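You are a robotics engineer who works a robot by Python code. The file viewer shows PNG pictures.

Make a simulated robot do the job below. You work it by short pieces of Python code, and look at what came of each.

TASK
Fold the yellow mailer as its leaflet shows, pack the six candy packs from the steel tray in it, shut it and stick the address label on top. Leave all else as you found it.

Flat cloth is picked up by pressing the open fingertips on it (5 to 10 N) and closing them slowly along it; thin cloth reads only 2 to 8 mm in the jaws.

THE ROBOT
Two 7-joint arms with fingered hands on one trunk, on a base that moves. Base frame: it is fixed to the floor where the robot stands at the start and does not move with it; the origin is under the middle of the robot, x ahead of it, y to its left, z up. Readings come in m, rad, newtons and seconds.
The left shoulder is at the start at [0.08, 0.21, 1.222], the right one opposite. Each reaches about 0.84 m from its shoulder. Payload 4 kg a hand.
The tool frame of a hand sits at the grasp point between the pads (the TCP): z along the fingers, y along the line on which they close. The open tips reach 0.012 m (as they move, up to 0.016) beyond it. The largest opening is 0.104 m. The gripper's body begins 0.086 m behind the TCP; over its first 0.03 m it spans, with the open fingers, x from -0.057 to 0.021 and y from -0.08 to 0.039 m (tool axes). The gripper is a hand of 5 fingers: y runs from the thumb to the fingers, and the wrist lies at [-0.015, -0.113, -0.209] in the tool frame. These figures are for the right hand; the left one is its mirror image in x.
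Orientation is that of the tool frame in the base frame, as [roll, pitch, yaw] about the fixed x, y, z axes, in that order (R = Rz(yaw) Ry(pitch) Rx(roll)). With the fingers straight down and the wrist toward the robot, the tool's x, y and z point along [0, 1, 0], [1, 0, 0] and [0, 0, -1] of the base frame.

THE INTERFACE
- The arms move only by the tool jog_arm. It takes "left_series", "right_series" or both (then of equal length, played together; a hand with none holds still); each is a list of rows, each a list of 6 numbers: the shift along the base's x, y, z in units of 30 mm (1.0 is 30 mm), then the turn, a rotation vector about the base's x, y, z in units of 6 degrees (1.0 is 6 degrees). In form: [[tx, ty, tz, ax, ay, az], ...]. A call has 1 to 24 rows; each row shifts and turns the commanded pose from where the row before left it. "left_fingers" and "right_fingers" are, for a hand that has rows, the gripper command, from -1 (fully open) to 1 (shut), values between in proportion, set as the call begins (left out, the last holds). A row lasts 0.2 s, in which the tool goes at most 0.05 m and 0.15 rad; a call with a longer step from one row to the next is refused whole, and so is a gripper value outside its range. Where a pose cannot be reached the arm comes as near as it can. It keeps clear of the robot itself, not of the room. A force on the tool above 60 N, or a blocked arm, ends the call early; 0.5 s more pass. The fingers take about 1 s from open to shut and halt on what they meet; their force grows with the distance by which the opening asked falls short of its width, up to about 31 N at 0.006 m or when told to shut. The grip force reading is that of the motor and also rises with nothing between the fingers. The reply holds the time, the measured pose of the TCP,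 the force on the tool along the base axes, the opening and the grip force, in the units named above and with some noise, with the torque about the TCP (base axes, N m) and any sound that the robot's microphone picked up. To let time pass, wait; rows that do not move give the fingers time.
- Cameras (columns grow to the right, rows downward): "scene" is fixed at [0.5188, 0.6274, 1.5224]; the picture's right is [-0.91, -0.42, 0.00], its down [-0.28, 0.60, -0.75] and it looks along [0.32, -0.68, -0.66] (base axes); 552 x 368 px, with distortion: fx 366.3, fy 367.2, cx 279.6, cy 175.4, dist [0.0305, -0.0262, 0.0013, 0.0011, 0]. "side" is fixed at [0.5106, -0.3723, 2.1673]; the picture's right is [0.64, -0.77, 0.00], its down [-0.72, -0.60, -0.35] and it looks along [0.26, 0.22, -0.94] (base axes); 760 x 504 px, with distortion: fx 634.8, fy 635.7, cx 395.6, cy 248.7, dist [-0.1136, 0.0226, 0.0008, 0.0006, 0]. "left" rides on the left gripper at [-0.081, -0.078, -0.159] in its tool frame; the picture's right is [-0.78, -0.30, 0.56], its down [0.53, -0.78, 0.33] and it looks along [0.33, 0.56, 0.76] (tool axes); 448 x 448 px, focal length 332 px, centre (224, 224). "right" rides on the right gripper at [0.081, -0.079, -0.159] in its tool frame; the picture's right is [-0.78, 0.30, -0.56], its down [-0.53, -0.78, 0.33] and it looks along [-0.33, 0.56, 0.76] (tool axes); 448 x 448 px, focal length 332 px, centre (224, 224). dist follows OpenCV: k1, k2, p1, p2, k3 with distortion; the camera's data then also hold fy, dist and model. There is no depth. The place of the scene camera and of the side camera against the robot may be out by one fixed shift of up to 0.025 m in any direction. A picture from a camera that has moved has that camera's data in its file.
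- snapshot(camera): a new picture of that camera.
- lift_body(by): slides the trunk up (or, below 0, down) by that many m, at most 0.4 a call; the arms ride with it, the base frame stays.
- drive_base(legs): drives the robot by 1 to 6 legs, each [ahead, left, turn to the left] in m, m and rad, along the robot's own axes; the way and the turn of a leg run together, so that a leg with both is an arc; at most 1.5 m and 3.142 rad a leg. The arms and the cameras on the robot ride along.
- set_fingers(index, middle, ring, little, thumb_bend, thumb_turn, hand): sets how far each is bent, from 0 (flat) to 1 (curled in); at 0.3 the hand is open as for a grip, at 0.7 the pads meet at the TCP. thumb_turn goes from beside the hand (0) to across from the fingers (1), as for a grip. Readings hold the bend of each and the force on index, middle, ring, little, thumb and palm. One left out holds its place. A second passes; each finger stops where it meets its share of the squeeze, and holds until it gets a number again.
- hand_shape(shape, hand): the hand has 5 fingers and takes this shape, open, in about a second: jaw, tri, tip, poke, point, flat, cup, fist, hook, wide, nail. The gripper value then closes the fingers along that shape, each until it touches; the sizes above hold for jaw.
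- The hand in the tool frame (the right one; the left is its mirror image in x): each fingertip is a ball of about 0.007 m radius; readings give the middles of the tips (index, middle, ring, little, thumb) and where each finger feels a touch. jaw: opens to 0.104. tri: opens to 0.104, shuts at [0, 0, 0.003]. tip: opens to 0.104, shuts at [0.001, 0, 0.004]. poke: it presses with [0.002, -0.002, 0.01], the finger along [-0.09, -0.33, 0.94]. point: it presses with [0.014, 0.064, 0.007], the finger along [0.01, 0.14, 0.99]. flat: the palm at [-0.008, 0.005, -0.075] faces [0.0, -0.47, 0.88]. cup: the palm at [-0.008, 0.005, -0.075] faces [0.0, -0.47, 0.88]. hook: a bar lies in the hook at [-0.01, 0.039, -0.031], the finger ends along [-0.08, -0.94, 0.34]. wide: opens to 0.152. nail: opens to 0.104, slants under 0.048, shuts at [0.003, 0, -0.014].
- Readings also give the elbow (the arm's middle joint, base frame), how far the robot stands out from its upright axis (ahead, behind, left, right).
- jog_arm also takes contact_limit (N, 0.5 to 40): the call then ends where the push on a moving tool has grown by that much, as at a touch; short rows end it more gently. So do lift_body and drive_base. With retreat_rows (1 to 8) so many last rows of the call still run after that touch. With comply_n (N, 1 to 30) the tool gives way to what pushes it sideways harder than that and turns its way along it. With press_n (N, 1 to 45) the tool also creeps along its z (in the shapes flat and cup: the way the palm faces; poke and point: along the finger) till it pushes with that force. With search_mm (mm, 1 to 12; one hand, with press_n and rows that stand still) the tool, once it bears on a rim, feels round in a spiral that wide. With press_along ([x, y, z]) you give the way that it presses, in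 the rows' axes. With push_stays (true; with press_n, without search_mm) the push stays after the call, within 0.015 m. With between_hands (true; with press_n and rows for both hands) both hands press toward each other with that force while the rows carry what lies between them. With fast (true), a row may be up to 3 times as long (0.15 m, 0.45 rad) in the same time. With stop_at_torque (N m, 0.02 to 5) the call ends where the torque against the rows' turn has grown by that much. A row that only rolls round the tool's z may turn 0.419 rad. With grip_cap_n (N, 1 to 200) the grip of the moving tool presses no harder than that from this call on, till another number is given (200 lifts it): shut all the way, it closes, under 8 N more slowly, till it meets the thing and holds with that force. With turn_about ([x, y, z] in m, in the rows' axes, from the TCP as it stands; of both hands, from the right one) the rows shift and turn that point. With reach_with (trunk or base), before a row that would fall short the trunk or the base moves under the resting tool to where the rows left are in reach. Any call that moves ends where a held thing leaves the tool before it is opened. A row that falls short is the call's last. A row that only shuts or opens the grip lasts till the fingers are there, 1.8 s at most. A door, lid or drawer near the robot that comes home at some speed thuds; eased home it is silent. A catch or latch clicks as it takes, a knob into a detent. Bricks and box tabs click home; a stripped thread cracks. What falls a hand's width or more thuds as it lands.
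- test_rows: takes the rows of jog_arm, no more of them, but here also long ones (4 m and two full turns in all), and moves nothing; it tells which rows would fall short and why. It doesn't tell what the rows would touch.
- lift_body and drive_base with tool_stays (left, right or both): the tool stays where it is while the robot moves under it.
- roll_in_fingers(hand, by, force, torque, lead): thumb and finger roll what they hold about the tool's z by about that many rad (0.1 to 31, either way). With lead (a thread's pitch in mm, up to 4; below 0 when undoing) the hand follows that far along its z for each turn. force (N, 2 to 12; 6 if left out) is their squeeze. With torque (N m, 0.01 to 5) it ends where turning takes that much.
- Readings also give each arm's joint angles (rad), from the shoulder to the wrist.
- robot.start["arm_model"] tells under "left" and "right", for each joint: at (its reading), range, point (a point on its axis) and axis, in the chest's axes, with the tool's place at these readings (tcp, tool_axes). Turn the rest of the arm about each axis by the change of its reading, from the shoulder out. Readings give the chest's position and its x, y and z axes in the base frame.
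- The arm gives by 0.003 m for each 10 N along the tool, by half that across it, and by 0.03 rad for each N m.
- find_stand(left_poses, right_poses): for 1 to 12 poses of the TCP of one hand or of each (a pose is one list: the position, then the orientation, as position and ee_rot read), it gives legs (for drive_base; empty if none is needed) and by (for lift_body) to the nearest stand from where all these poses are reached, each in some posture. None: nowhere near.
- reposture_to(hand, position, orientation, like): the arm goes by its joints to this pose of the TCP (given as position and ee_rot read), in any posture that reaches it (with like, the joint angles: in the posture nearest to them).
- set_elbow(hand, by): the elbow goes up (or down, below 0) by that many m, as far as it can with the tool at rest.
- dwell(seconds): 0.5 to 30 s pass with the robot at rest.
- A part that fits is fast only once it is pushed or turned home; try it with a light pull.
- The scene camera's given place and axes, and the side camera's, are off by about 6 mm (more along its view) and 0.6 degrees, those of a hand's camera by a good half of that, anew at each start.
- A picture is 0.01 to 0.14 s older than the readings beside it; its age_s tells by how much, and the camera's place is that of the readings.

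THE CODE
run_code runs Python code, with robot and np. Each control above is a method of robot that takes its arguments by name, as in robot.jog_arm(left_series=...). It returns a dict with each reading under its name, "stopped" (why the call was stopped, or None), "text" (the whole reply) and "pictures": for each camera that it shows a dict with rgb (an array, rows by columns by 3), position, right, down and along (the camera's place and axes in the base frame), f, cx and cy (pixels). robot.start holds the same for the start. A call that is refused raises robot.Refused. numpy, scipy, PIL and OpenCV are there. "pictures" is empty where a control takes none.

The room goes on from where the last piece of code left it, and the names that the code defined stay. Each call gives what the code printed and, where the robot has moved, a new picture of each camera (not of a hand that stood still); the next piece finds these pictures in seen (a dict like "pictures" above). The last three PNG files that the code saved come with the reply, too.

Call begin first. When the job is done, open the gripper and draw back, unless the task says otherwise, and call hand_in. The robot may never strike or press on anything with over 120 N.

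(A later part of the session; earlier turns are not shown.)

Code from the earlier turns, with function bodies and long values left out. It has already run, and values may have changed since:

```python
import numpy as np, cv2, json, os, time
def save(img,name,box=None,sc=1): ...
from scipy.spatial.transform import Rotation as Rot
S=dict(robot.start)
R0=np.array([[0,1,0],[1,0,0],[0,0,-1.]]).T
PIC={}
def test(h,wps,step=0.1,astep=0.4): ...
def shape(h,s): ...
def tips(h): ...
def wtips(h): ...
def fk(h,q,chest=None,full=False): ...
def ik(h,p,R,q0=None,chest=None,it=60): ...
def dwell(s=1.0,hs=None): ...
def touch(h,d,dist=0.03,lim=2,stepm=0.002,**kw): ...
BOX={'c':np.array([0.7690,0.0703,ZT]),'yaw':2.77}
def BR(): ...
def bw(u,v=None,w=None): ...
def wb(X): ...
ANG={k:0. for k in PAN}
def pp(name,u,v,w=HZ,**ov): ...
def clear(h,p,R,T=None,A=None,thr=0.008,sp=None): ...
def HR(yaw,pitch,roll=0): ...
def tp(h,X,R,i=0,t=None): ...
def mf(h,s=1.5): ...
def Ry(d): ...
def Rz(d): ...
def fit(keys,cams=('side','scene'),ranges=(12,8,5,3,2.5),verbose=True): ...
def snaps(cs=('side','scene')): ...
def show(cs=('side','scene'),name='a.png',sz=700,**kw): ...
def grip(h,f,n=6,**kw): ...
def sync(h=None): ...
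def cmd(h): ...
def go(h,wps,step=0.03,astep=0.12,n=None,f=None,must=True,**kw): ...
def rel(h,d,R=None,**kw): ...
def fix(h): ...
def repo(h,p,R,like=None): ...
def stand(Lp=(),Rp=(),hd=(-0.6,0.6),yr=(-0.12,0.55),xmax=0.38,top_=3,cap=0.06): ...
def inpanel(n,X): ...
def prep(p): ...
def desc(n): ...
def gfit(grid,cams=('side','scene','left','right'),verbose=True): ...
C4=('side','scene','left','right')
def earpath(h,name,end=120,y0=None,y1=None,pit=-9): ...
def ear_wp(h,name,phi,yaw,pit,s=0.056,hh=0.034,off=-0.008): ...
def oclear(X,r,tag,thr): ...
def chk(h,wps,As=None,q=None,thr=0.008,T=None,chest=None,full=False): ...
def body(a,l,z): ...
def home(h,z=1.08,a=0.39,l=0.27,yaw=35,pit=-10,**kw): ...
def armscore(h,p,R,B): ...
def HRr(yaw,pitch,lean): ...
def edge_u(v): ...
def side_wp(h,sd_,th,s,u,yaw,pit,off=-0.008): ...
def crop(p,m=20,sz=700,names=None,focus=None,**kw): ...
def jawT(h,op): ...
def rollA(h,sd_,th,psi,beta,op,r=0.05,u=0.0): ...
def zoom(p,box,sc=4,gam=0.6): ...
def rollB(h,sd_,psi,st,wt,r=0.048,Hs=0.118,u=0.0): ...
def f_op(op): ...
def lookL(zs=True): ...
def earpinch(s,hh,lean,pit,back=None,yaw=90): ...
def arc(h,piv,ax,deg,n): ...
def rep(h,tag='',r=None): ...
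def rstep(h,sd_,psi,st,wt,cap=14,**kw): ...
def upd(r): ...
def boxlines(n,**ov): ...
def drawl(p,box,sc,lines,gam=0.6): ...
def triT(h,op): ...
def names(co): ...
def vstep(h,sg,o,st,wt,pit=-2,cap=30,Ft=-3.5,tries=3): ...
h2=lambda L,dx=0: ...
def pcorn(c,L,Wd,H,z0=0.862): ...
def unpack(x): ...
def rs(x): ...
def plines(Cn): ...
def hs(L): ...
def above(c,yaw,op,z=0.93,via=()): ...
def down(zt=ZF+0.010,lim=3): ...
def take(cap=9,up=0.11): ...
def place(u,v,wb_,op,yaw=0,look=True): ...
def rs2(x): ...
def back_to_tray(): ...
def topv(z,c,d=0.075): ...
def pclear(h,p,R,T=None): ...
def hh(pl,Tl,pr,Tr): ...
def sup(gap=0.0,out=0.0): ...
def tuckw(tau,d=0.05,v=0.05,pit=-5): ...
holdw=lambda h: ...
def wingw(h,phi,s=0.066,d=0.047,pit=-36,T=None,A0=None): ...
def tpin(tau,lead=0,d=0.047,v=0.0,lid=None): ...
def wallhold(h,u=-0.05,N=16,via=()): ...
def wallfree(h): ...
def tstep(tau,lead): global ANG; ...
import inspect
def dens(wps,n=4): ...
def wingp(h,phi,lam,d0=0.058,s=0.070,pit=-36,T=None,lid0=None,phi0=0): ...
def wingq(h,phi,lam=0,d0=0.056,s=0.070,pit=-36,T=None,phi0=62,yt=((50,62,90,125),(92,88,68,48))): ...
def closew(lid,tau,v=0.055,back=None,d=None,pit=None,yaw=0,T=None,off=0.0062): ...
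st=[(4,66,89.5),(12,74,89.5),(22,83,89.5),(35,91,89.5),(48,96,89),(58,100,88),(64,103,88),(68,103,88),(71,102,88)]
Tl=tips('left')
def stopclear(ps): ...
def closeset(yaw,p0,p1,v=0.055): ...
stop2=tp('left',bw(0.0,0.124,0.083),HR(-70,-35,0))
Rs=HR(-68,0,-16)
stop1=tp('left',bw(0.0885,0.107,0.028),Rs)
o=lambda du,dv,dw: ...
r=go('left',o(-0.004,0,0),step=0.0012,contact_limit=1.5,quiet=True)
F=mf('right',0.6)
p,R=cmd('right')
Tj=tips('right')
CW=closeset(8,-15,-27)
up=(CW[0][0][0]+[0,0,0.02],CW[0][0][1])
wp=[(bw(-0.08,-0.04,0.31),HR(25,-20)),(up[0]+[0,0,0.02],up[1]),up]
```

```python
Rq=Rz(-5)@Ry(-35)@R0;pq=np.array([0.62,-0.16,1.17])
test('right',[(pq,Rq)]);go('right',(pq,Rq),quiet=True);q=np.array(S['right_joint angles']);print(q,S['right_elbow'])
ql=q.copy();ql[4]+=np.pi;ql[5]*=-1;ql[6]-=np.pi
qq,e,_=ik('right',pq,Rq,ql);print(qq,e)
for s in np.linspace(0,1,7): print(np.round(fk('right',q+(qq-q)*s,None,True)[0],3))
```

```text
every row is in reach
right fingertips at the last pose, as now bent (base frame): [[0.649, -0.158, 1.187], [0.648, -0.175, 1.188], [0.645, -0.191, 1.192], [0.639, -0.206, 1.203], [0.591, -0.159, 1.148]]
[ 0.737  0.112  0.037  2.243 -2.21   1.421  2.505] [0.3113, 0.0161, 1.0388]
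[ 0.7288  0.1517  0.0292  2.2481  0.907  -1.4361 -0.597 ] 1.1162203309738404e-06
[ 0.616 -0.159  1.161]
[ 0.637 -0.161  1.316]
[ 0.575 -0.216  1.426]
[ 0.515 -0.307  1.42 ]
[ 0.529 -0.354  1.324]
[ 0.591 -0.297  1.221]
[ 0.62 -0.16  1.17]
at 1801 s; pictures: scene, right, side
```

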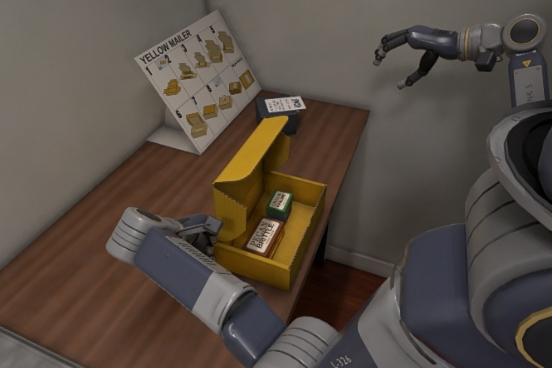

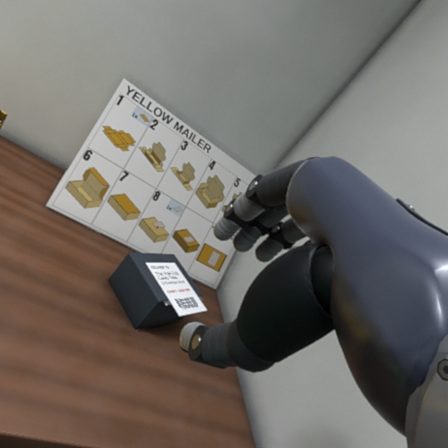

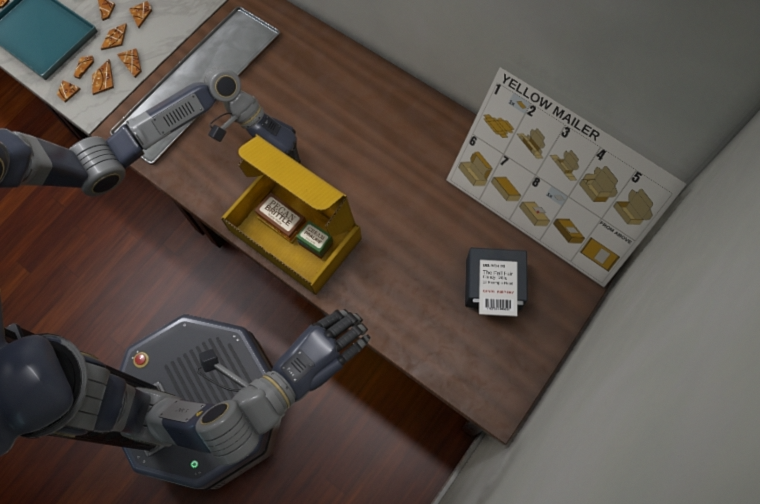

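```python
q1=q.copy();q1[3]=1.9;q1[5]=0.45
w1=[fk('right',q+(q1-q)*s,None,True)[:2] for s in (0.5,1)];print([np.round(w[0],3) for w in w1])
go('right',w1,quiet=True);q=np.array(S['right_joint angles']);print(q)
ql=q.copy();ql[4]+=np.pi;ql[5]*=-1;ql[6]-=np.pi
qq,e,_=ik('right',*w1[-1],ql);print(qq,e)
print([np.round(fk('right',q+(qq-q)*s,None,True)[0],3) for s in np.linspace(0,1,5)])
repo('right',*w1[-1],like=qq);rep('left')
```

```text
[array([ 0.645, -0.255,  1.185]), array([ 0.628, -0.351,  1.191])]
[ 0.698  0.094  0.094  1.888 -2.119  0.454  2.417]
[ 0.6857  0.1124  0.0933  1.9     0.9362 -0.4556 -0.6458] 1.1034839390109265e-05
[array([ 0.626, -0.35 ,  1.184]), array([ 0.597, -0.367,  1.257]), array([ 0.56 , -0.402,  1.254]), array([ 0.574, -0.405,  1.205]), array([ 0.628, -0.351,  1.191])]
t=1808.0 R p=[ 0.6288 -0.3525  1.1907] F=[-0.1 -0.1  0.5] w=0.0554 ff=[0.0, 0.0, 0.0, 0.0, 0.1, 0.1] 
  q [0.723, 0.103, 0.063, 1.915, 0.941, -0.461, -0.642]
 op 0.007 F [ 0.1  0.1 -0.2] Fo [0.2 0.  0.2] [0.0, 0.0, 0.0, 0.1, 0.1, 0.0] mid [0.1127 0.0222] th [0.1292 0.0256]
at 1808 s; pictures: scene, right, side
```

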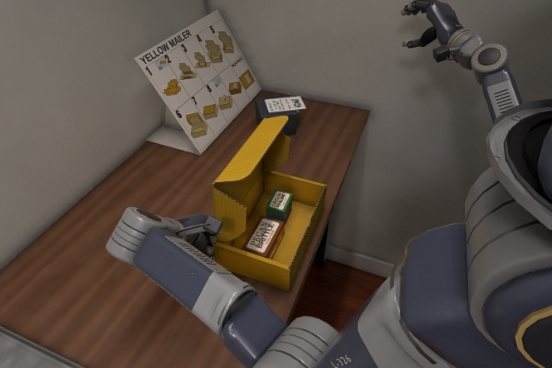

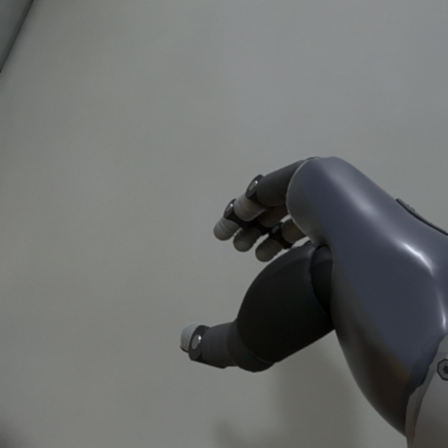

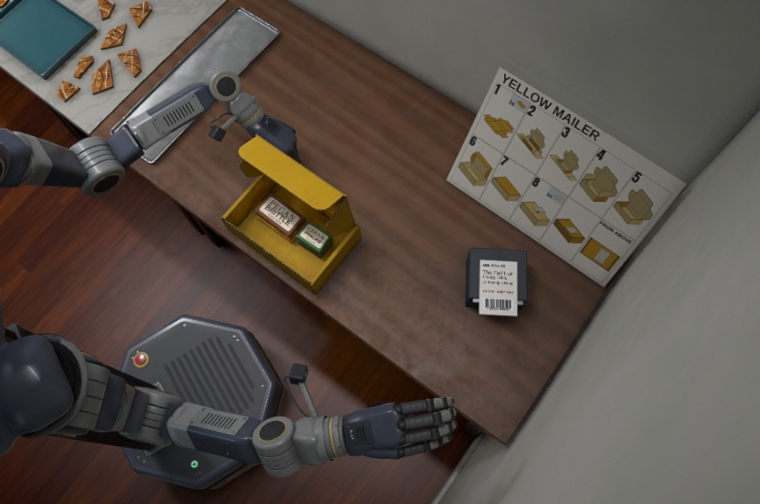

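```python
go('right',[(pq,Rq),(bw(-0.1,-0.1,0.30),HR(20,-25))],quiet=True);print(S['right_joint angles'],S['right_elbow'])
Tj=tips('right');CW=closeset(8,-15,-29)
up=(CW[0][0][0]+[0,0,0.02],CW[0][0][1])
wp=[(up[0]+[-0.03,0,0.02],up[1]),up]
chk('right',dens([cmd('right')]+wp,3),thr=0.012,full=True)
chk('right',[c[0] for c in CW],As=[c[1] for c in CW],thr=0.012,full=True,q=ik('right',*up)[0])
print([hh(cmd('left'),tips('left'),c[0],Tj) for c in CW])
test('right',wp+[c[0] for c in CW]);
```

```text
[0.405, 0.269, -0.243, 2.267, 0.789, -1.595, -0.422] [0.3459, -0.0169, 1.0488]
0 [0.703 0.075 1.162]  [ 0.2  0.4 -0.4  2.2  0.5 -1.5 -0.1] {}
1 [0.741 0.132 1.164]  [-0.   0.6 -0.5  2.   0.2 -1.5  0.1] {}
2 [0.78  0.189 1.167]  [-0.2  0.7 -0.5  1.8  0.1 -1.6  0.4] {}
3 [0.79  0.189 1.16 ]  [-0.2  0.7 -0.5  1.8  0.1 -1.5  0.4] {}
4 [0.8   0.189 1.153]  [-0.2  0.7 -0.5  1.7  0.1 -1.5  0.3] {}
5 [0.81  0.189 1.147]  [-0.2  0.7 -0.5  1.7  0.1 -1.4  0.3] {}
0 [0.81  0.189 1.127]  [-0.2  0.7 -0.5  1.7  0.1 -1.4  0.3] {'tuck': 'thumb3:-1'}
1 [0.783 0.187 1.111]  [-0.2  0.6 -0.6  1.8  0.  -1.4  0.3] {'tuck': 'thumb3:-1'}
2 [0.757 0.185 1.087]  [-0.1  0.4 -0.6  1.9 -0.1 -1.3  0.3] {'lid': 'index3:12', 'tuck': 'thumb3:-1'}
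3 [0.733 0.184 1.055]  [-0.1  0.2 -0.6  1.9 -0.1 -1.1  0.3] {'lid': 'index3:8', 'tuck': 'thumb3:-1'}
4 [0.718 0.182 1.023]  [-0.   0.  -0.7  1.9 -0.2 -0.9  0.2] {'lid': 'index3:6', 'tuck': 'thumb3:-1'}
5 [0.712 0.182 1.   ]  [-0.  -0.1 -0.6  1.9 -0.3 -0.7  0.2] {'lid': 'index3:4', 'tuck': 'thumb3:-1'}
6 [0.71  0.182 0.984]  [-0.  -0.1 -0.6  1.9 -0.3 -0.6  0.2] {'lid': 'index3:2', 'tuck': 'thumb3:-1'}
7 [0.708 0.182 0.974]  [-0.  -0.2 -0.6  1.8 -0.3 -0.5  0.2] {'front': 'thumb3:11', 'lid': 'index3:0', 'tuck': 'thumb3:-1'}
8 [0.707 0.181 0.966]  [-0.  -0.2 -0.6  1.8 -0.3 -0.5  0.2] {'front': 'thumb3:3', 'lid': 'index3:-2', 'tuck': 'thumb3:-1'}
[0.104, 0.093, 0.084, 0.082, 0.087, 0.093, 0.099, 0.104, 0.108]
every row is in reach
right fingertips at the last pose, as now bent (base frame): [[0.736, 0.194, 0.98], [0.741, 0.177, 0.98], [0.743, 0.161, 0.984], [0.742, 0.145, 0.996], [0.678, 0.175, 0.946]]
at 1812 s; pictures: scene, right, side
```

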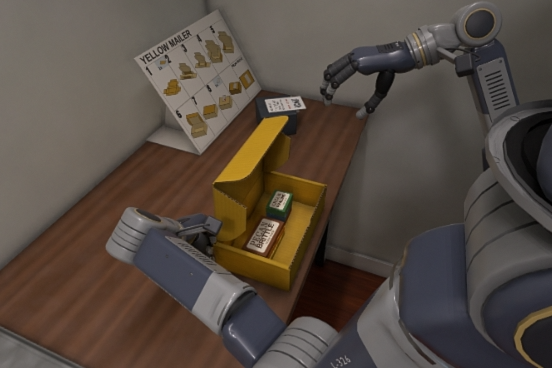

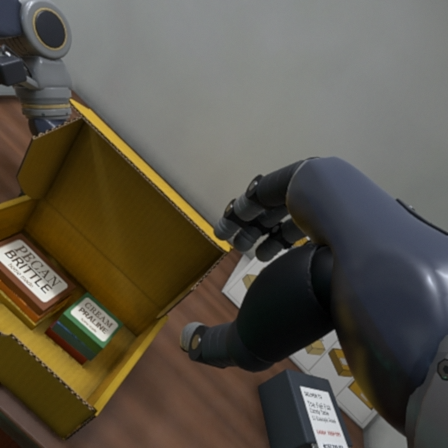

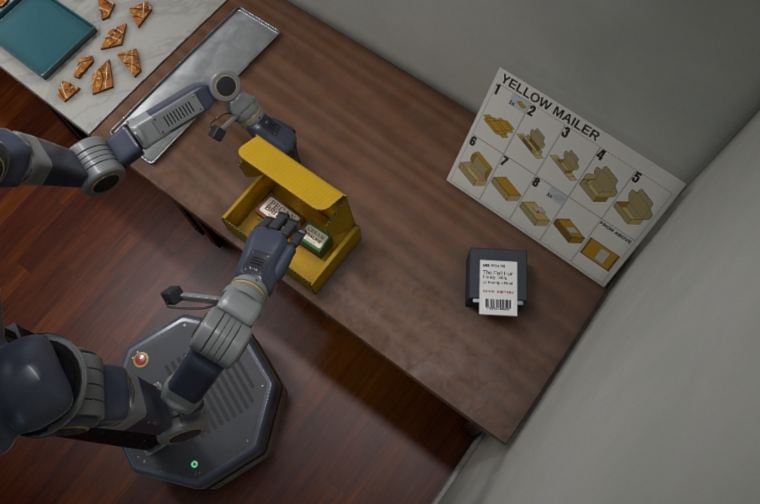

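```python
go('right',wp,step=0.02,quiet=True);fix('right')
snaps(C4);fit(['x','y','yaw','back','lid','tuck'],C4,ranges=(4,3,2.5))
stA=np.array([(ANG['lid'],ANG['tuck'],89.3),(12,73,89.5),(22,82,89.5),(35,90,89.5),(48,95,89),(58,99.5,88),(64,102.5,88),(68,103,88),(71,102,88)],float)
def cst(l,**kw):
    t=np.interp(l,stA[:,0],stA[:,1]);b=np.interp(l,stA[:,0],stA[:,2])
    return closew(l,t,back=b,yaw=8,pit=np.interp(b+l+t-90,[70,130,170],[-15,-22,-30]),**kw)
r=go('right',cst(ANG['lid'])[0],step=0.003,contact_limit=2,quiet=True);rep('right','on tuck',r)
for ls in [(8,12),(17,22),(26,30,35)]:
    r=go('right',[cst(l)[0] for l in ls],step=0.005,contact_limit=7,quiet=True)
    if rep('right',f'lid{ls[-1]}',r)>6 or r['bad']: break
snaps(C4);gfit({'lid':range(20,48,3),'tuck':range(72,106,4)});fit(['x','y','yaw','back','lid','tuck','wingL','wingR'],C4,ranges=(5,3,2.5));show(C4,sz=500)
print(inpanel('tuck',wtips('right')[4]))
```

```text
fit {'x': '758.9±0.1', 'y': '124.1±0.1', 'yaw': '3.7±0.1', 'back': '90.1±0.2', 'lid': '3.5±0.4', 'tuck': '64.9±0.4'} n [269, 327, 61, 166] med 0.92
on tuck op 0.055 F [-0.2 -0.1 -0.1] Fo [ 0.1 -0.   0.1] [0.0, 0.0, 0.0, 0.0, 0.0, 0.0] mid [0.0511 0.2748] th [0.0519 0.2577]
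lid12 op 0.056 F [0.4 0.3 1.3] Fo [-0.  -0.1  0.2] [0.1, 0.0, 0.1, 0.0, 0.9, 0.1] mid [0.0517 0.2577] th [0.0542 0.2388]
lid22 op 0.056 F [-0.  -0.4  2.1] Fo [-0.1 -0.2 -0.2] [0.1, 0.0, 0.0, 0.0, 1.9, 0.0] mid [0.054  0.2358] th [0.0566 0.2144]
lid35 op 0.056 F [-0.6 -0.2  2.9] Fo [ 0.2 -0.1  0. ] [0.0, 0.0, 0.0, 0.1, 2.6, 0.0] mid [0.0524 0.2048] th [0.0542 0.1804]
gfit ['lid', 'tuck'] [(132, [38.0, 96.0]), (130, [38.0, 92.0]), (127, [38.0, 88.0]), (123, [38.0, 84.0])]
fit {'x': '758.3±0.2', 'y': '124.1±0.1', 'yaw': '3.5±0.1', 'back': '89.7±0.2', 'lid': '37.3±0.3', 'tuck': '86.8±0.6', 'wingL': '88.2±0.3', 'wingR': '91.8±0.5'} n [245, 216, 87, 119] med 0.91
[ 0.3488  0.054  -0.007 ]
at 1828 s; pictures: scene, right, side, a.png
```

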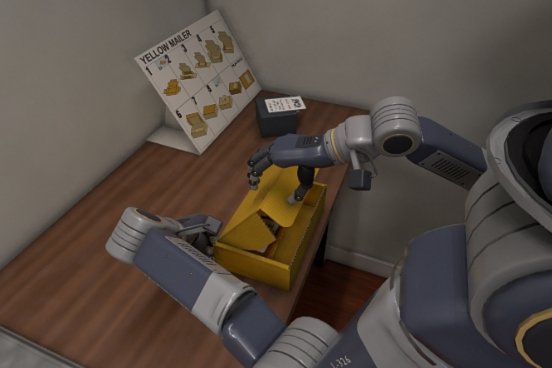

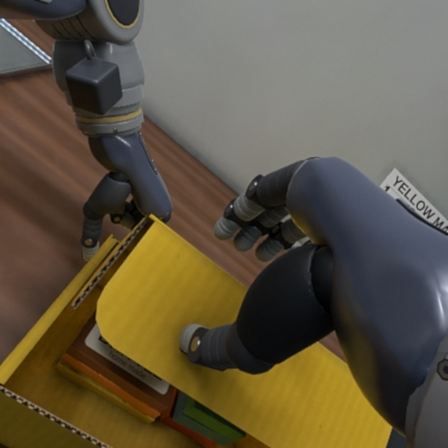

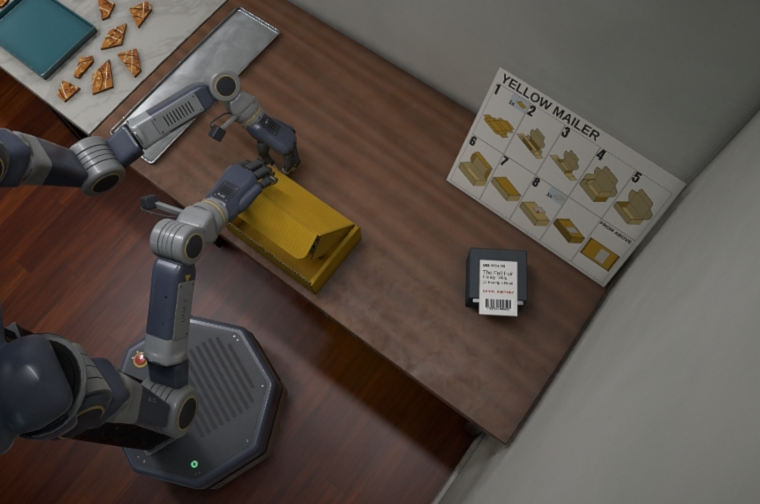

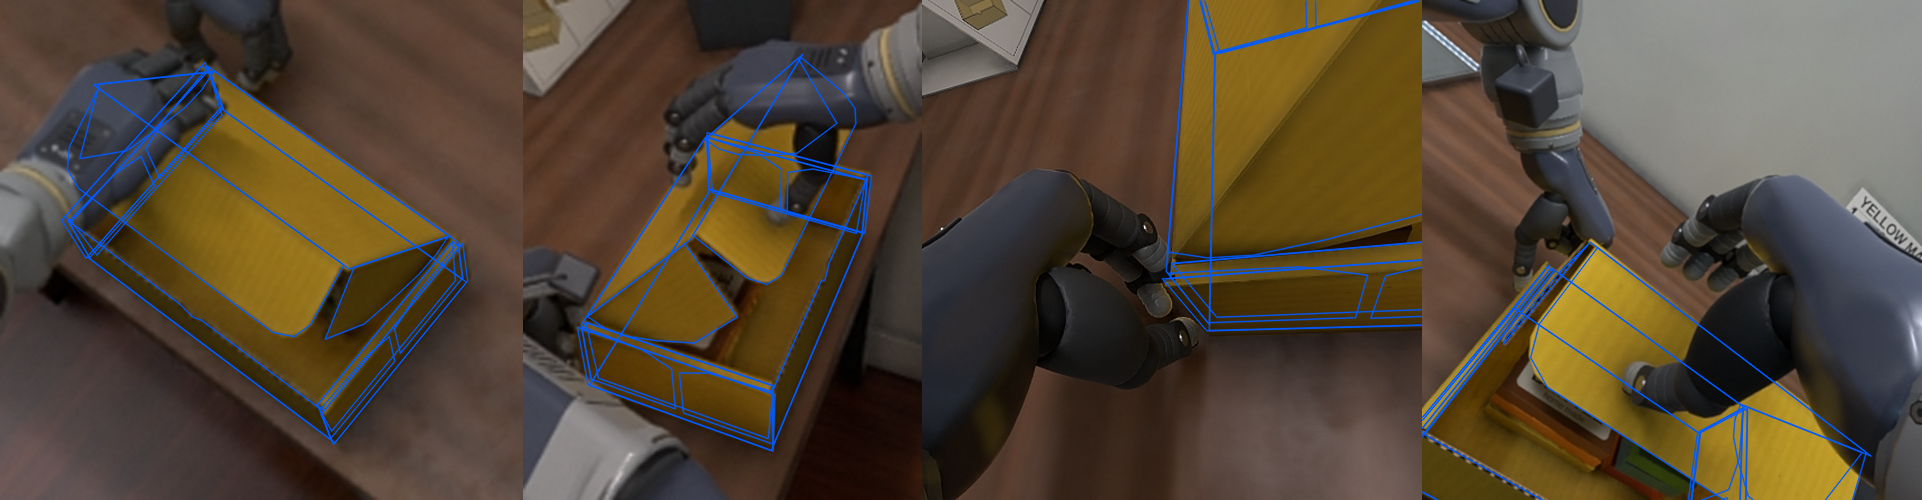

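```python
stA=np.array([(37.3,86.8,89.7),(48,94,89.5),(58,99.5,89),(64,102.5,88.5),(68,103,88.5),(73,101.5,88.5)],float)
def cst(l,dd=0.0,**kw):
    t=np.interp(l,stA[:,0],stA[:,1]);b=np.interp(l,stA[:,0],stA[:,2]);Th=b+l+t-90;pit=np.interp(Th,[70,130,170],[-15,-22,-30])
    return closew(l,t,back=b,yaw=8,pit=pit,d=D0-0.007*np.radians((Th-Th0)+(pit-np.interp(Th0,[70,130,170],[-15,-22,-30]))),off=0.0062,**kw)
D0=0.0433;Th0=123.8
print(cst(37.3)[0][0]-cmd('right')[0])
for l in (42,48,53,57,62,66,70,73):
    c=cst(l);print(l,'d %.3f'%c[2],'tip',np.round(wb(pp('tuck',0.3725,0,0,**c[1])),4),clear('right',*c[0],A=c[1],thr=0.012))
for ls in [(42,48),(53,57)]:
    r=go('right',[cst(l)[0] for l in ls],step=0.004,contact_limit=6,quiet=True)
    if rep('right',f'lid{ls[-1]}',r)>7 or r['bad']: break
snaps(C4);gfit({'lid':range(45,66,2),'tuck':range(86,110,3)});fit(['x','y','yaw','front','back','lid','tuck'],C4,ranges=(5,3,2.5));show(C4,sz=500)
print(inpanel('tuck',wtips('right')[4]),wb(pp('tuck',0.3725,0,0)))
```

```text
[-0.0008  0.0001  0.0003]
42 d 0.042 tip [-0.0744 -0.      0.1463] {'tuck': ('thumb3', 0)}
48 d 0.042 tip [-0.0773  0.      0.127 ] {'tuck': ('thumb3', 0)}
53 d 0.041 tip [-0.0781 -0.      0.1121] {'lid': ('index3', 11), 'tuck': ('thumb3', 0)}
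57 d 0.040 tip [-0.0777 -0.      0.1004] {'lid': ('index3', 10), 'tuck': ('thumb3', 0)}
62 d 0.039 tip [-0.076   0.      0.0866] {'lid': ('index3', 9), 'tuck': ('thumb3', 0)}
66 d 0.039 tip [-0.0748  0.      0.0758] {'lid': ('index3', 8), 'tuck': ('thumb3', 0)}
70 d 0.039 tip [-0.075  0.     0.065] {'front': ('thumb3', 10), 'lid': ('index3', 5), 'tuck': ('thumb3', 0)}
73 d 0.038 tip [-0.0753  0.      0.057 ] {'front': ('thumb3', 3), 'lid': ('index3', 3), 'tuck': ('thumb3', 0)}
lid48 op 0.056 F [-2.2 -0.6  2.7] Fo [ 0.4 -0.1  0.2] [0.1, 0.0, 0.0, 0.1, 3.3, 0.0] mid [0.0529 0.182 ] th [0.0556 0.154 ]
lid57 op 0.055 F [-2.8 -0.1  2.2] Fo [ 0.3  0.4 -0.1] [0.0, 0.1, 0.0, 0.0, 3.5, 0.1] mid [0.0532 0.1585] th [0.056  0.1285]
gfit ['lid', 'tuck'] [(176, [55.0, 98.0]), (175, [55.0, 101.0]), (154, [57.0, 104.0]), (152, [55.0, 104.0])]
fit {'x': '760.3±0.2', 'y': '124.3±0.1', 'yaw': '3.4±0.1', 'front': '92.1±0.3', 'back': '90.4±0.3', 'lid': '54.7±0.3', 'tuck': '96.7±0.4'} n [250, 165, 80, 159] med 0.92
[ 0.3472  0.0559 -0.0038] [-0.0812  0.      0.1044]
at 1833 s; pictures: scene, right, side, a.png
```

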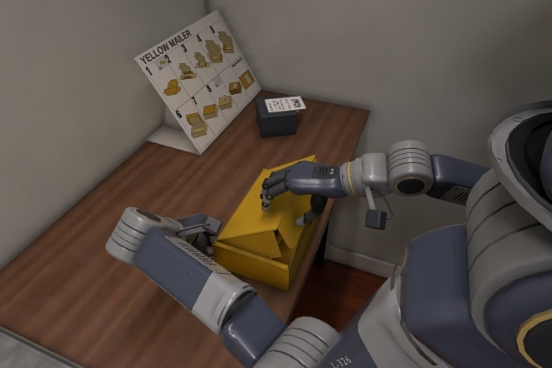

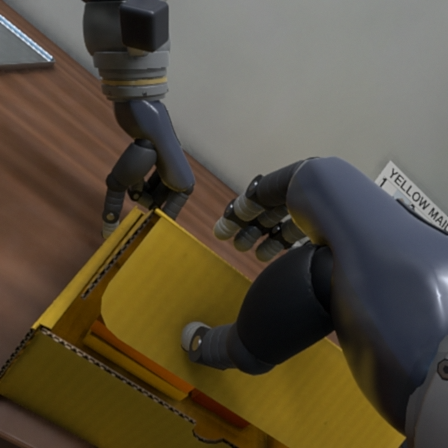

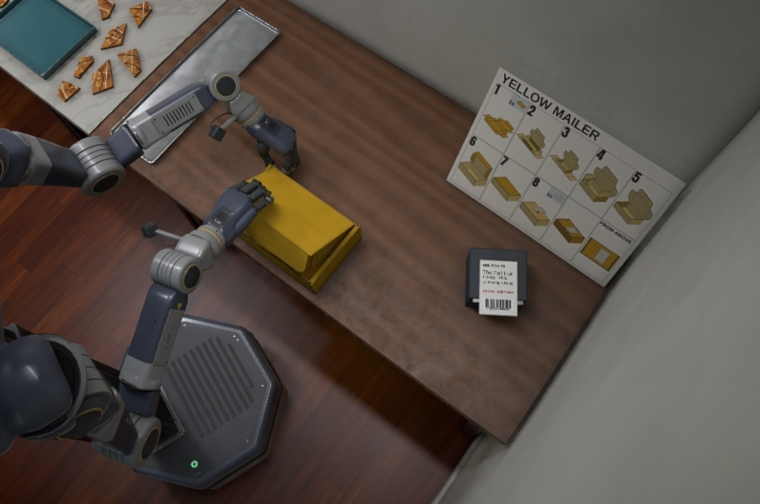

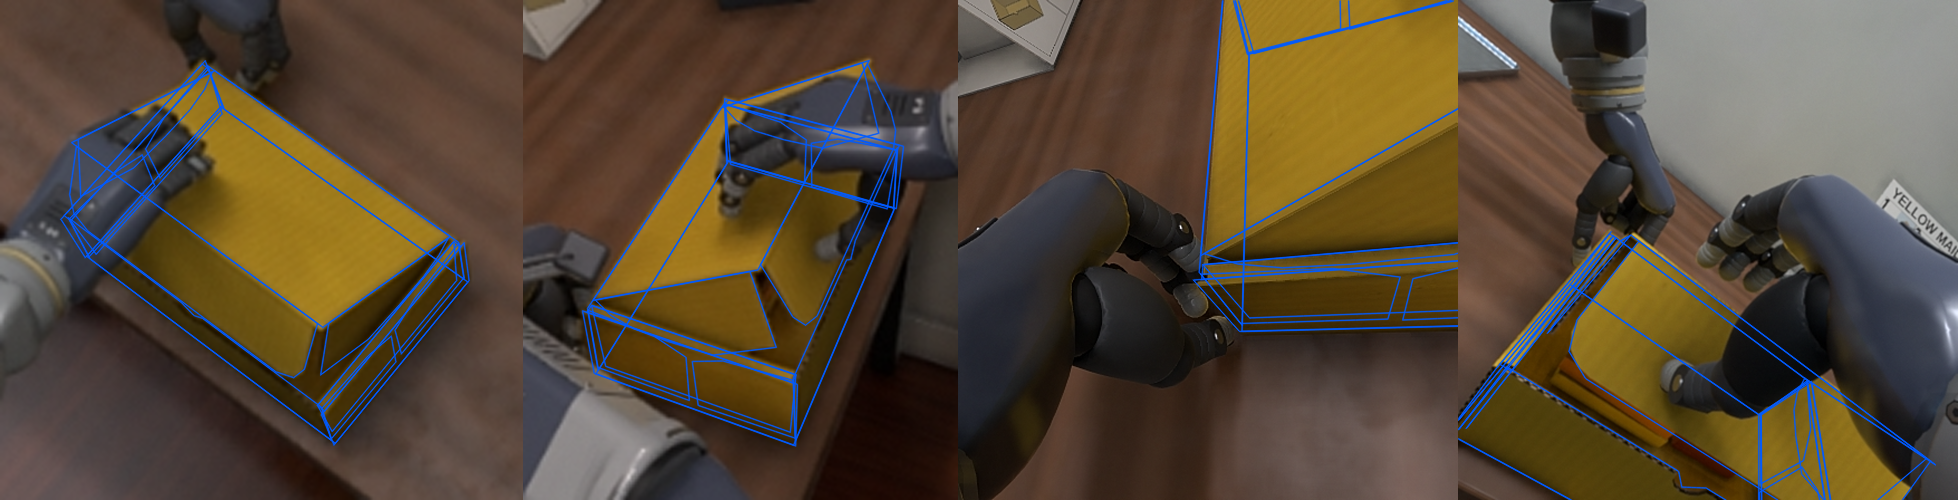

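```python
BOX['c'][0]=0.7593
r=go('right',[cst(l)[0] for l in (60,62,64)],step=0.003,contact_limit=4,quiet=True);rep('right','lid64',r);print(S['left_finger forces'],S['right_touch'])
snaps(C4);gfit({'lid':range(54,70,2),'tuck':range(92,110,2)});fit(['x','y','yaw','front','back','lid','tuck'],C4,ranges=(4,3,2.5));show(C4,sz=500)
print(inpanel('tuck',wtips('right')[4]),'tip',wb(pp('tuck',0.3725,0,0)),'wall top inner',wb(pp('front',-0.152,0.05,0.003)))
save(hs([zoom(PIC['scene'],(230,200,350,300),6),zoom(PIC['right'],(0,240,260,448),3)]),'b.png')
```

```text
lid64 op 0.057 F [-3.2 -0.   2.3] Fo [2.1 0.4 0. ] [0.0, 0.0, 0.1, 0.0, 3.7, 0.0] mid [0.0523 0.1439] th [0.0559 0.1102]
[1.5, 0.0, 0.0, 0.0, 0.7, 0.0] [None, None, None, None, [-0.0012, -0.0325, 0.007]]
gfit ['lid', 'tuck'] [(184, [62.0, 106.0]), (181, [62.0, 108.0]), (181, [60.0, 104.0]), (181, [60.0, 102.0])]
fit {'x': '759.9±0.2', 'y': '125.0±0.1', 'yaw': '3.4±0.1', 'front': '91.5±0.3', 'back': '90.0±0.3', 'lid': '61.9±0.3', 'tuck': '104.5±0.4'} n [247, 183, 76, 203] med 0.99
[ 0.3451  0.0552 -0.0063] tip [-0.0746  0.      0.0821] wall top inner [-0.0751  0.05    0.0749]
at 1835 s; pictures: scene, right, left, side, a.png, b.png
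```

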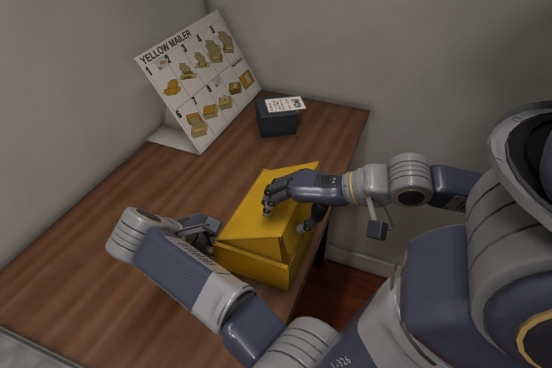

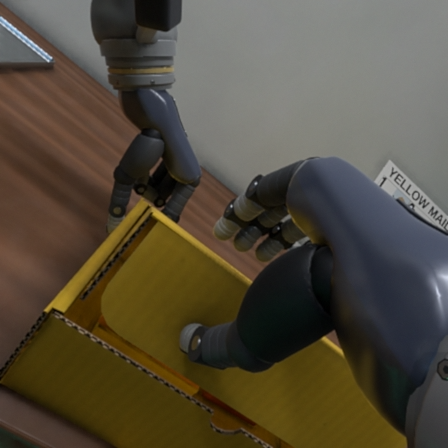

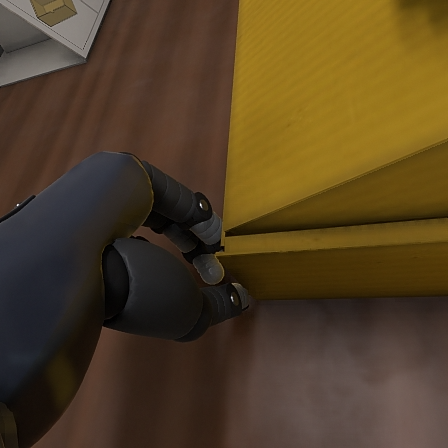

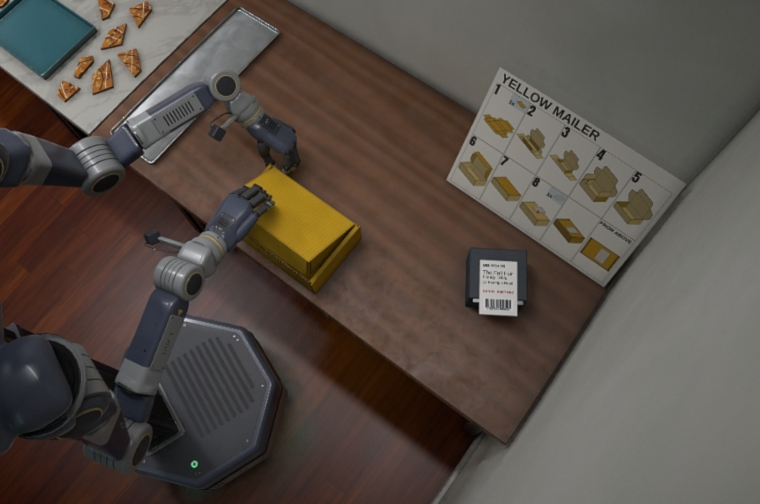

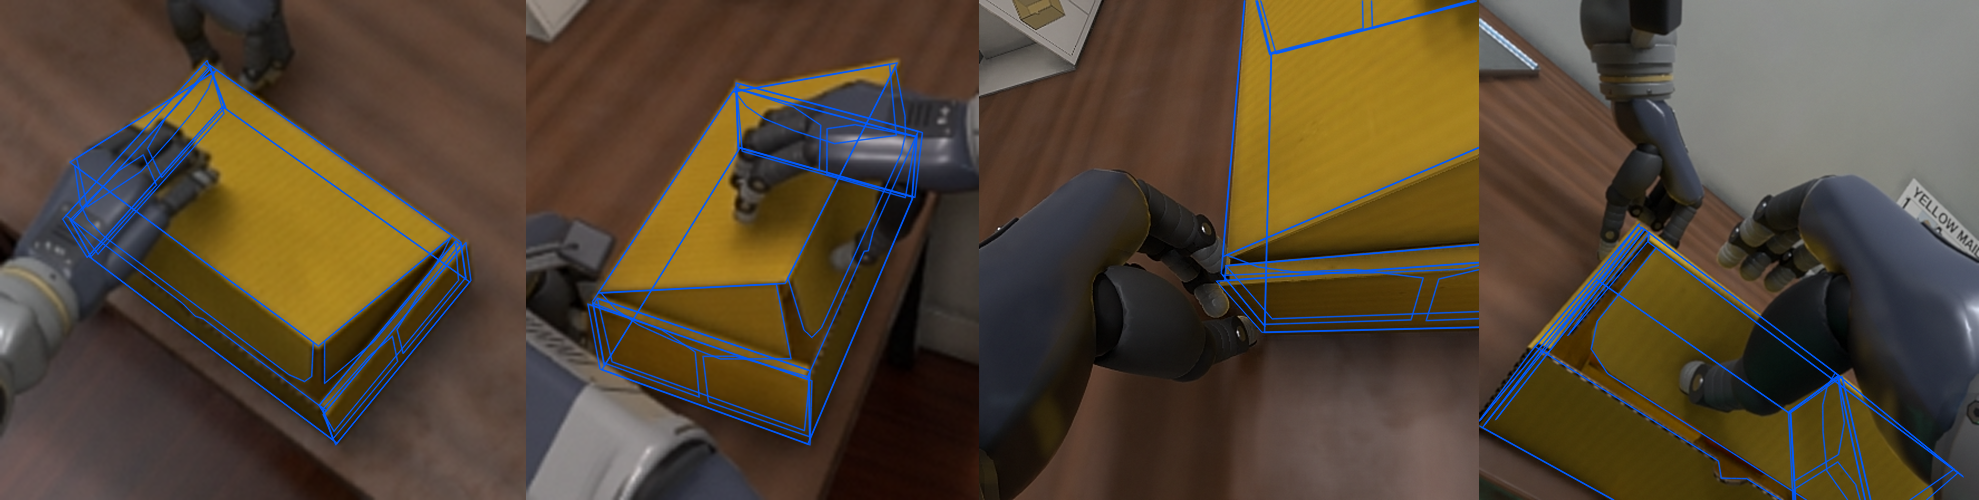

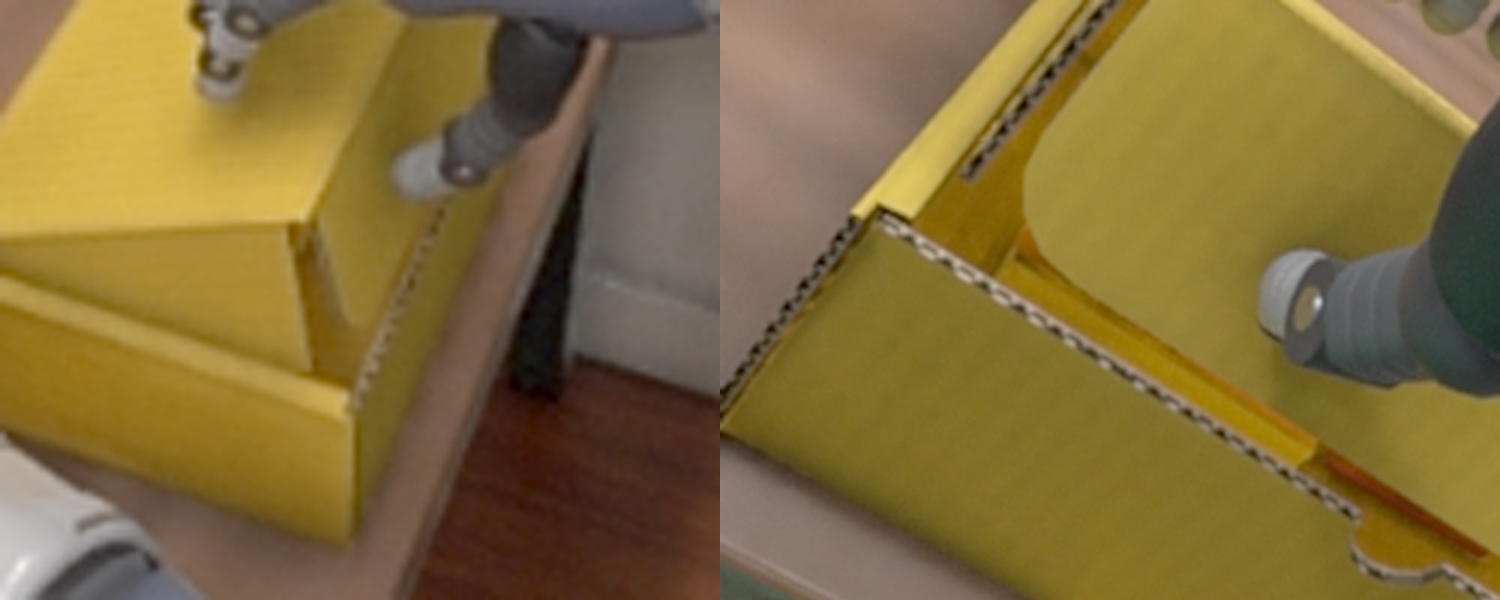

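```python
for i in range(3):
    p,R=cmd('right');r=go('right',(p+BR()@[0.0002 if i==0 else -0.0003,0,-0.005],R),step=0.0013,contact_limit=2.5,quiet=True)
    f_=rep('right',f'down{i}',r);print('   ',r['bad'],S['left_finger forces'])
    if r['bad'] or f_>5.5: break
snaps(C4);gfit({'lid':range(60,74,2),'tuck':range(96,110,2)});fit(['x','y','yaw','front','back','lid','tuck'],C4,ranges=(4,3,2.5));show(C4,sz=500)
print(inpanel('tuck',wtips('right')[4]),'tip',wb(pp('tuck',0.3725,0,0)),'wall top inner',wb(pp('front',-0.152,0.05,0.003)))
save(hs([zoom(PIC['scene'],(230,200,350,300),6),zoom(PIC['right'],(0,240,260,448),3)]),'b.png')
```

```text
down0 op 0.057 F [-3.4  0.3  2.2] Fo [ 2.1  0.  -0. ] [0.0, 0.0, 0.0, 0.1, 3.9, 0.1] mid [0.0517 0.1381] th [0.0536 0.105 ]
    False [1.8, 0.0, 0.0, 0.1, 0.5, 0.0]
down1 op 0.056 F [-3.   0.2  1.6] Fo [ 1.9  0.1 -0.5] [0.0, 0.0, 0.1, 0.0, 2.9, 0.0] mid [0.0521 0.1335] th [0.0554 0.1006]
    False [1.6, 0.0, 0.0, 0.0, 0.4, 0.0]
down2 op 0.056 F [-2.9  0.4  1.1] Fo [ 1.9  0.5 -0.3] [0.0, 0.1, 0.0, 0.0, 3.4, 0.0] mid [0.0513 0.1277] th [0.0543 0.0945]
    False [1.3, 0.0, 0.0, 0.0, 0.5, 0.0]
gfit ['lid', 'tuck'] [(169, [66.0, 102.0]), (168, [66.0, 106.0]), (166, [68.0, 106.0]), (165, [68.0, 104.0])]
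fit {'x': '760.1±0.2', 'y': '125.1±0.1', 'yaw': '3.4±0.1', 'front': '92.9±0.3', 'back': '90.2±0.3', 'lid': '67.8±0.4', 'tuck': '104.7±0.4'} n [236, 184, 75, 187] med 1.06
[ 0.3441  0.0543 -0.004 ] tip [-0.0745  0.      0.0659] wall top inner [-0.0733  0.05    0.0748]
at 1841 s; pictures: scene, right, side, a.png, b.png
```

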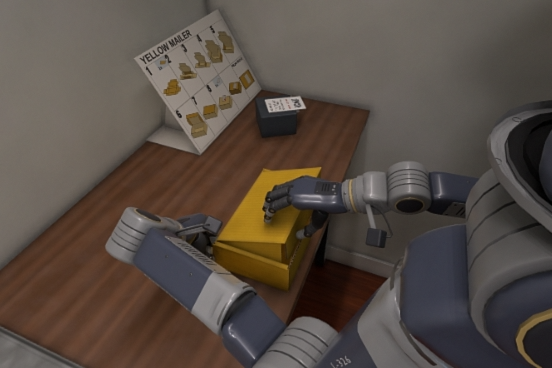

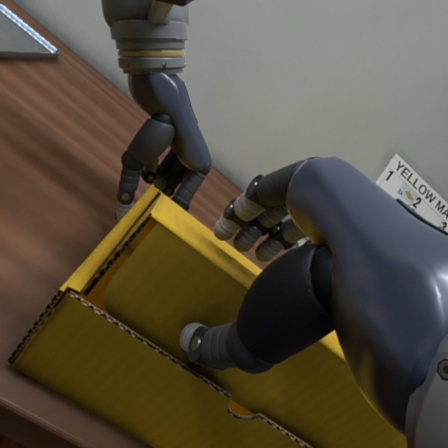

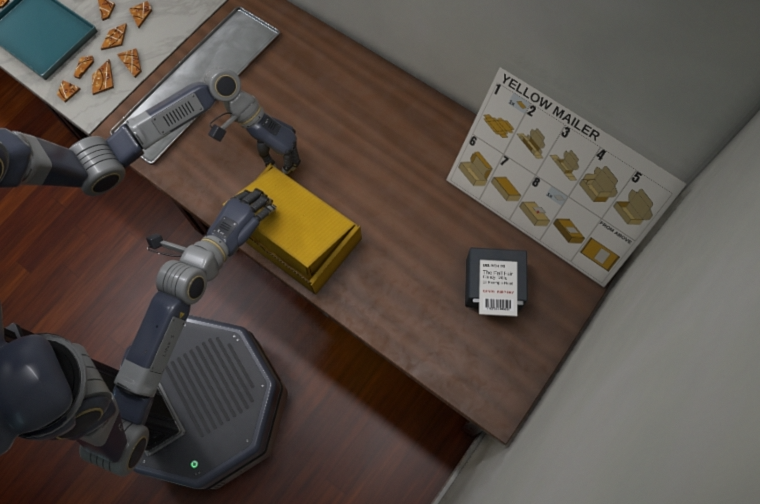

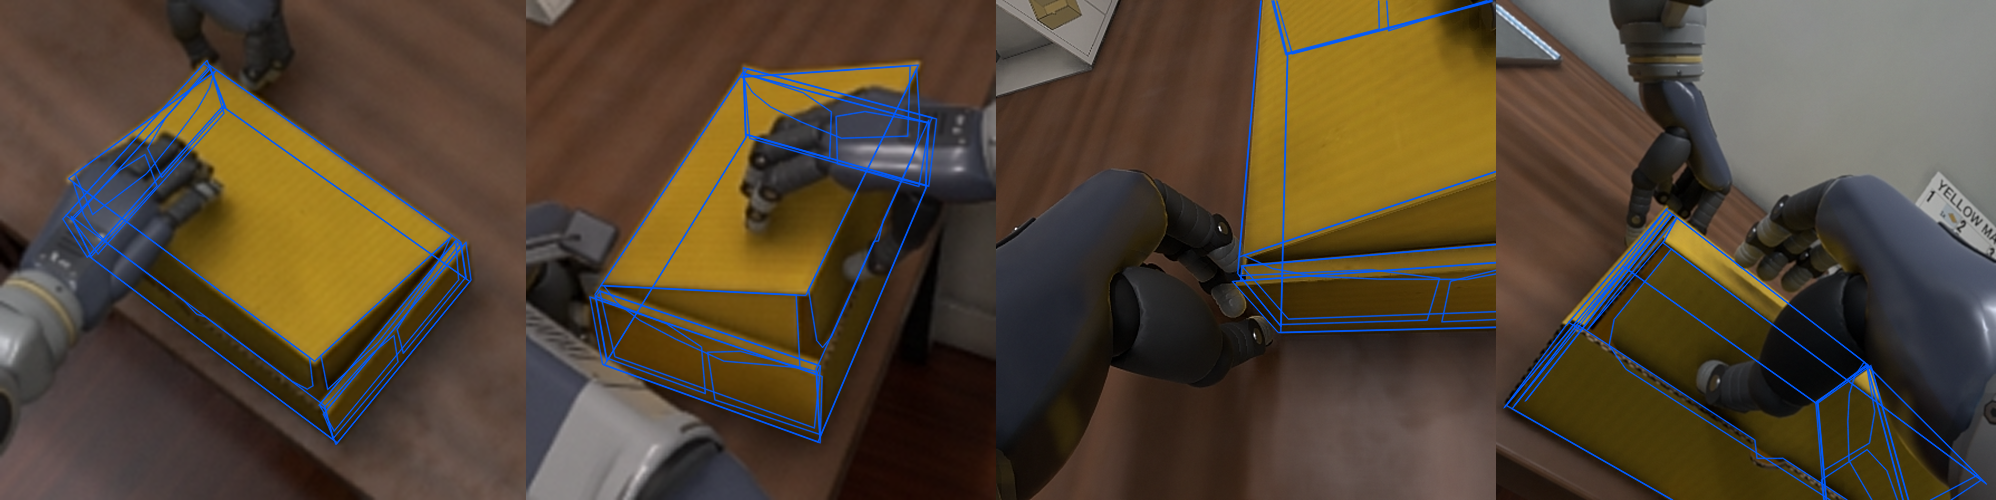

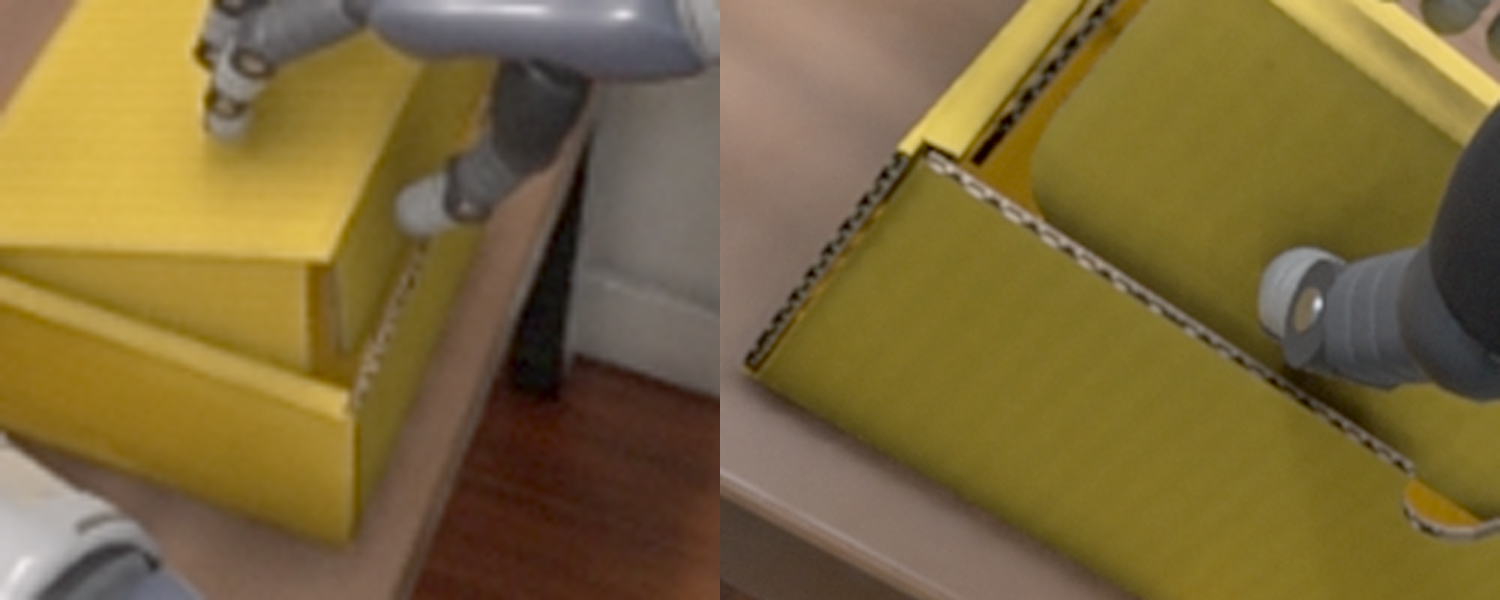

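```python
p,R=cmd('right');r=go('right',(p+BR()@[-0.0005,0,-0.005],R),step=0.0013,contact_limit=2.5,quiet=True);rep('right','down',r)
ANG['lid']=69.7
print([np.round(inpanel('lid',t),4) for t in wtips('right')[:4]],S['right_bend'])
th=wtips('right')[4];p,R=cmd('right')
for a in (3,5,7,9):
    Ra=Rot.from_rotvec(BR()[:,1]*np.radians(a)).as_matrix()
    r=go('right',(th+Ra@(p-th),Ra@R),step=0.002,astep=0.02,contact_limit=2.5,quiet=True);rep('right',f'rock{a}',r)
    if r['bad'] or sum(S['right_finger forces'][:4])>0.6: break
print([np.round(inpanel('lid',t),4) for t in wtips('right')[:4]],wb(wtips('right')[4]))
```

```text
down op 0.055 F [-2.7  0.5  1.1] Fo [ 2.4 -0.3 -0.5] [0.0, 0.0, 0.0, 0.0, 2.7, 0.0] mid [0.0507 0.1219] th [0.0543 0.0894]
[array([ 0.2546,  0.0687, -0.0102]), array([ 0.2519,  0.0507, -0.0123]), array([ 0.2527,  0.0358, -0.0166]), array([ 0.2583,  0.019 , -0.0274])] [0.49, 0.48, 0.48, 0.48, 0.5, 1.0]
rock3 op 0.056 F [-2.8  0.2  0.6] Fo [1.3 0.4 0.6] [0.0, 0.0, 0.0, 0.1, 3.0, 0.0] mid [0.0523 0.1192] th [0.055  0.0898]
rock5 op 0.056 F [-3.1  0.2  1.4] Fo [ 1.5  0.2 -0.5] [0.1, 0.0, 0.0, 0.1, 3.0, 0.1] mid [0.0516 0.1174] th [0.054 0.09 ]
rock7 op 0.056 F [-3.  -0.1  1.7] Fo [ 2.6 -0.4 -0.2] [0.9, 0.1, 0.0, 0.0, 2.9, 0.0] mid [0.0515 0.1158] th [0.0544 0.0907]
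[array([ 0.2503,  0.0688, -0.0063]), array([ 0.2472,  0.0515, -0.0075]), array([ 0.2474,  0.0367, -0.0117]), array([ 0.2517,  0.0197, -0.0231])] [-0.076   0.0544  0.0907]
at 1847 s; pictures: scene, right, side
```

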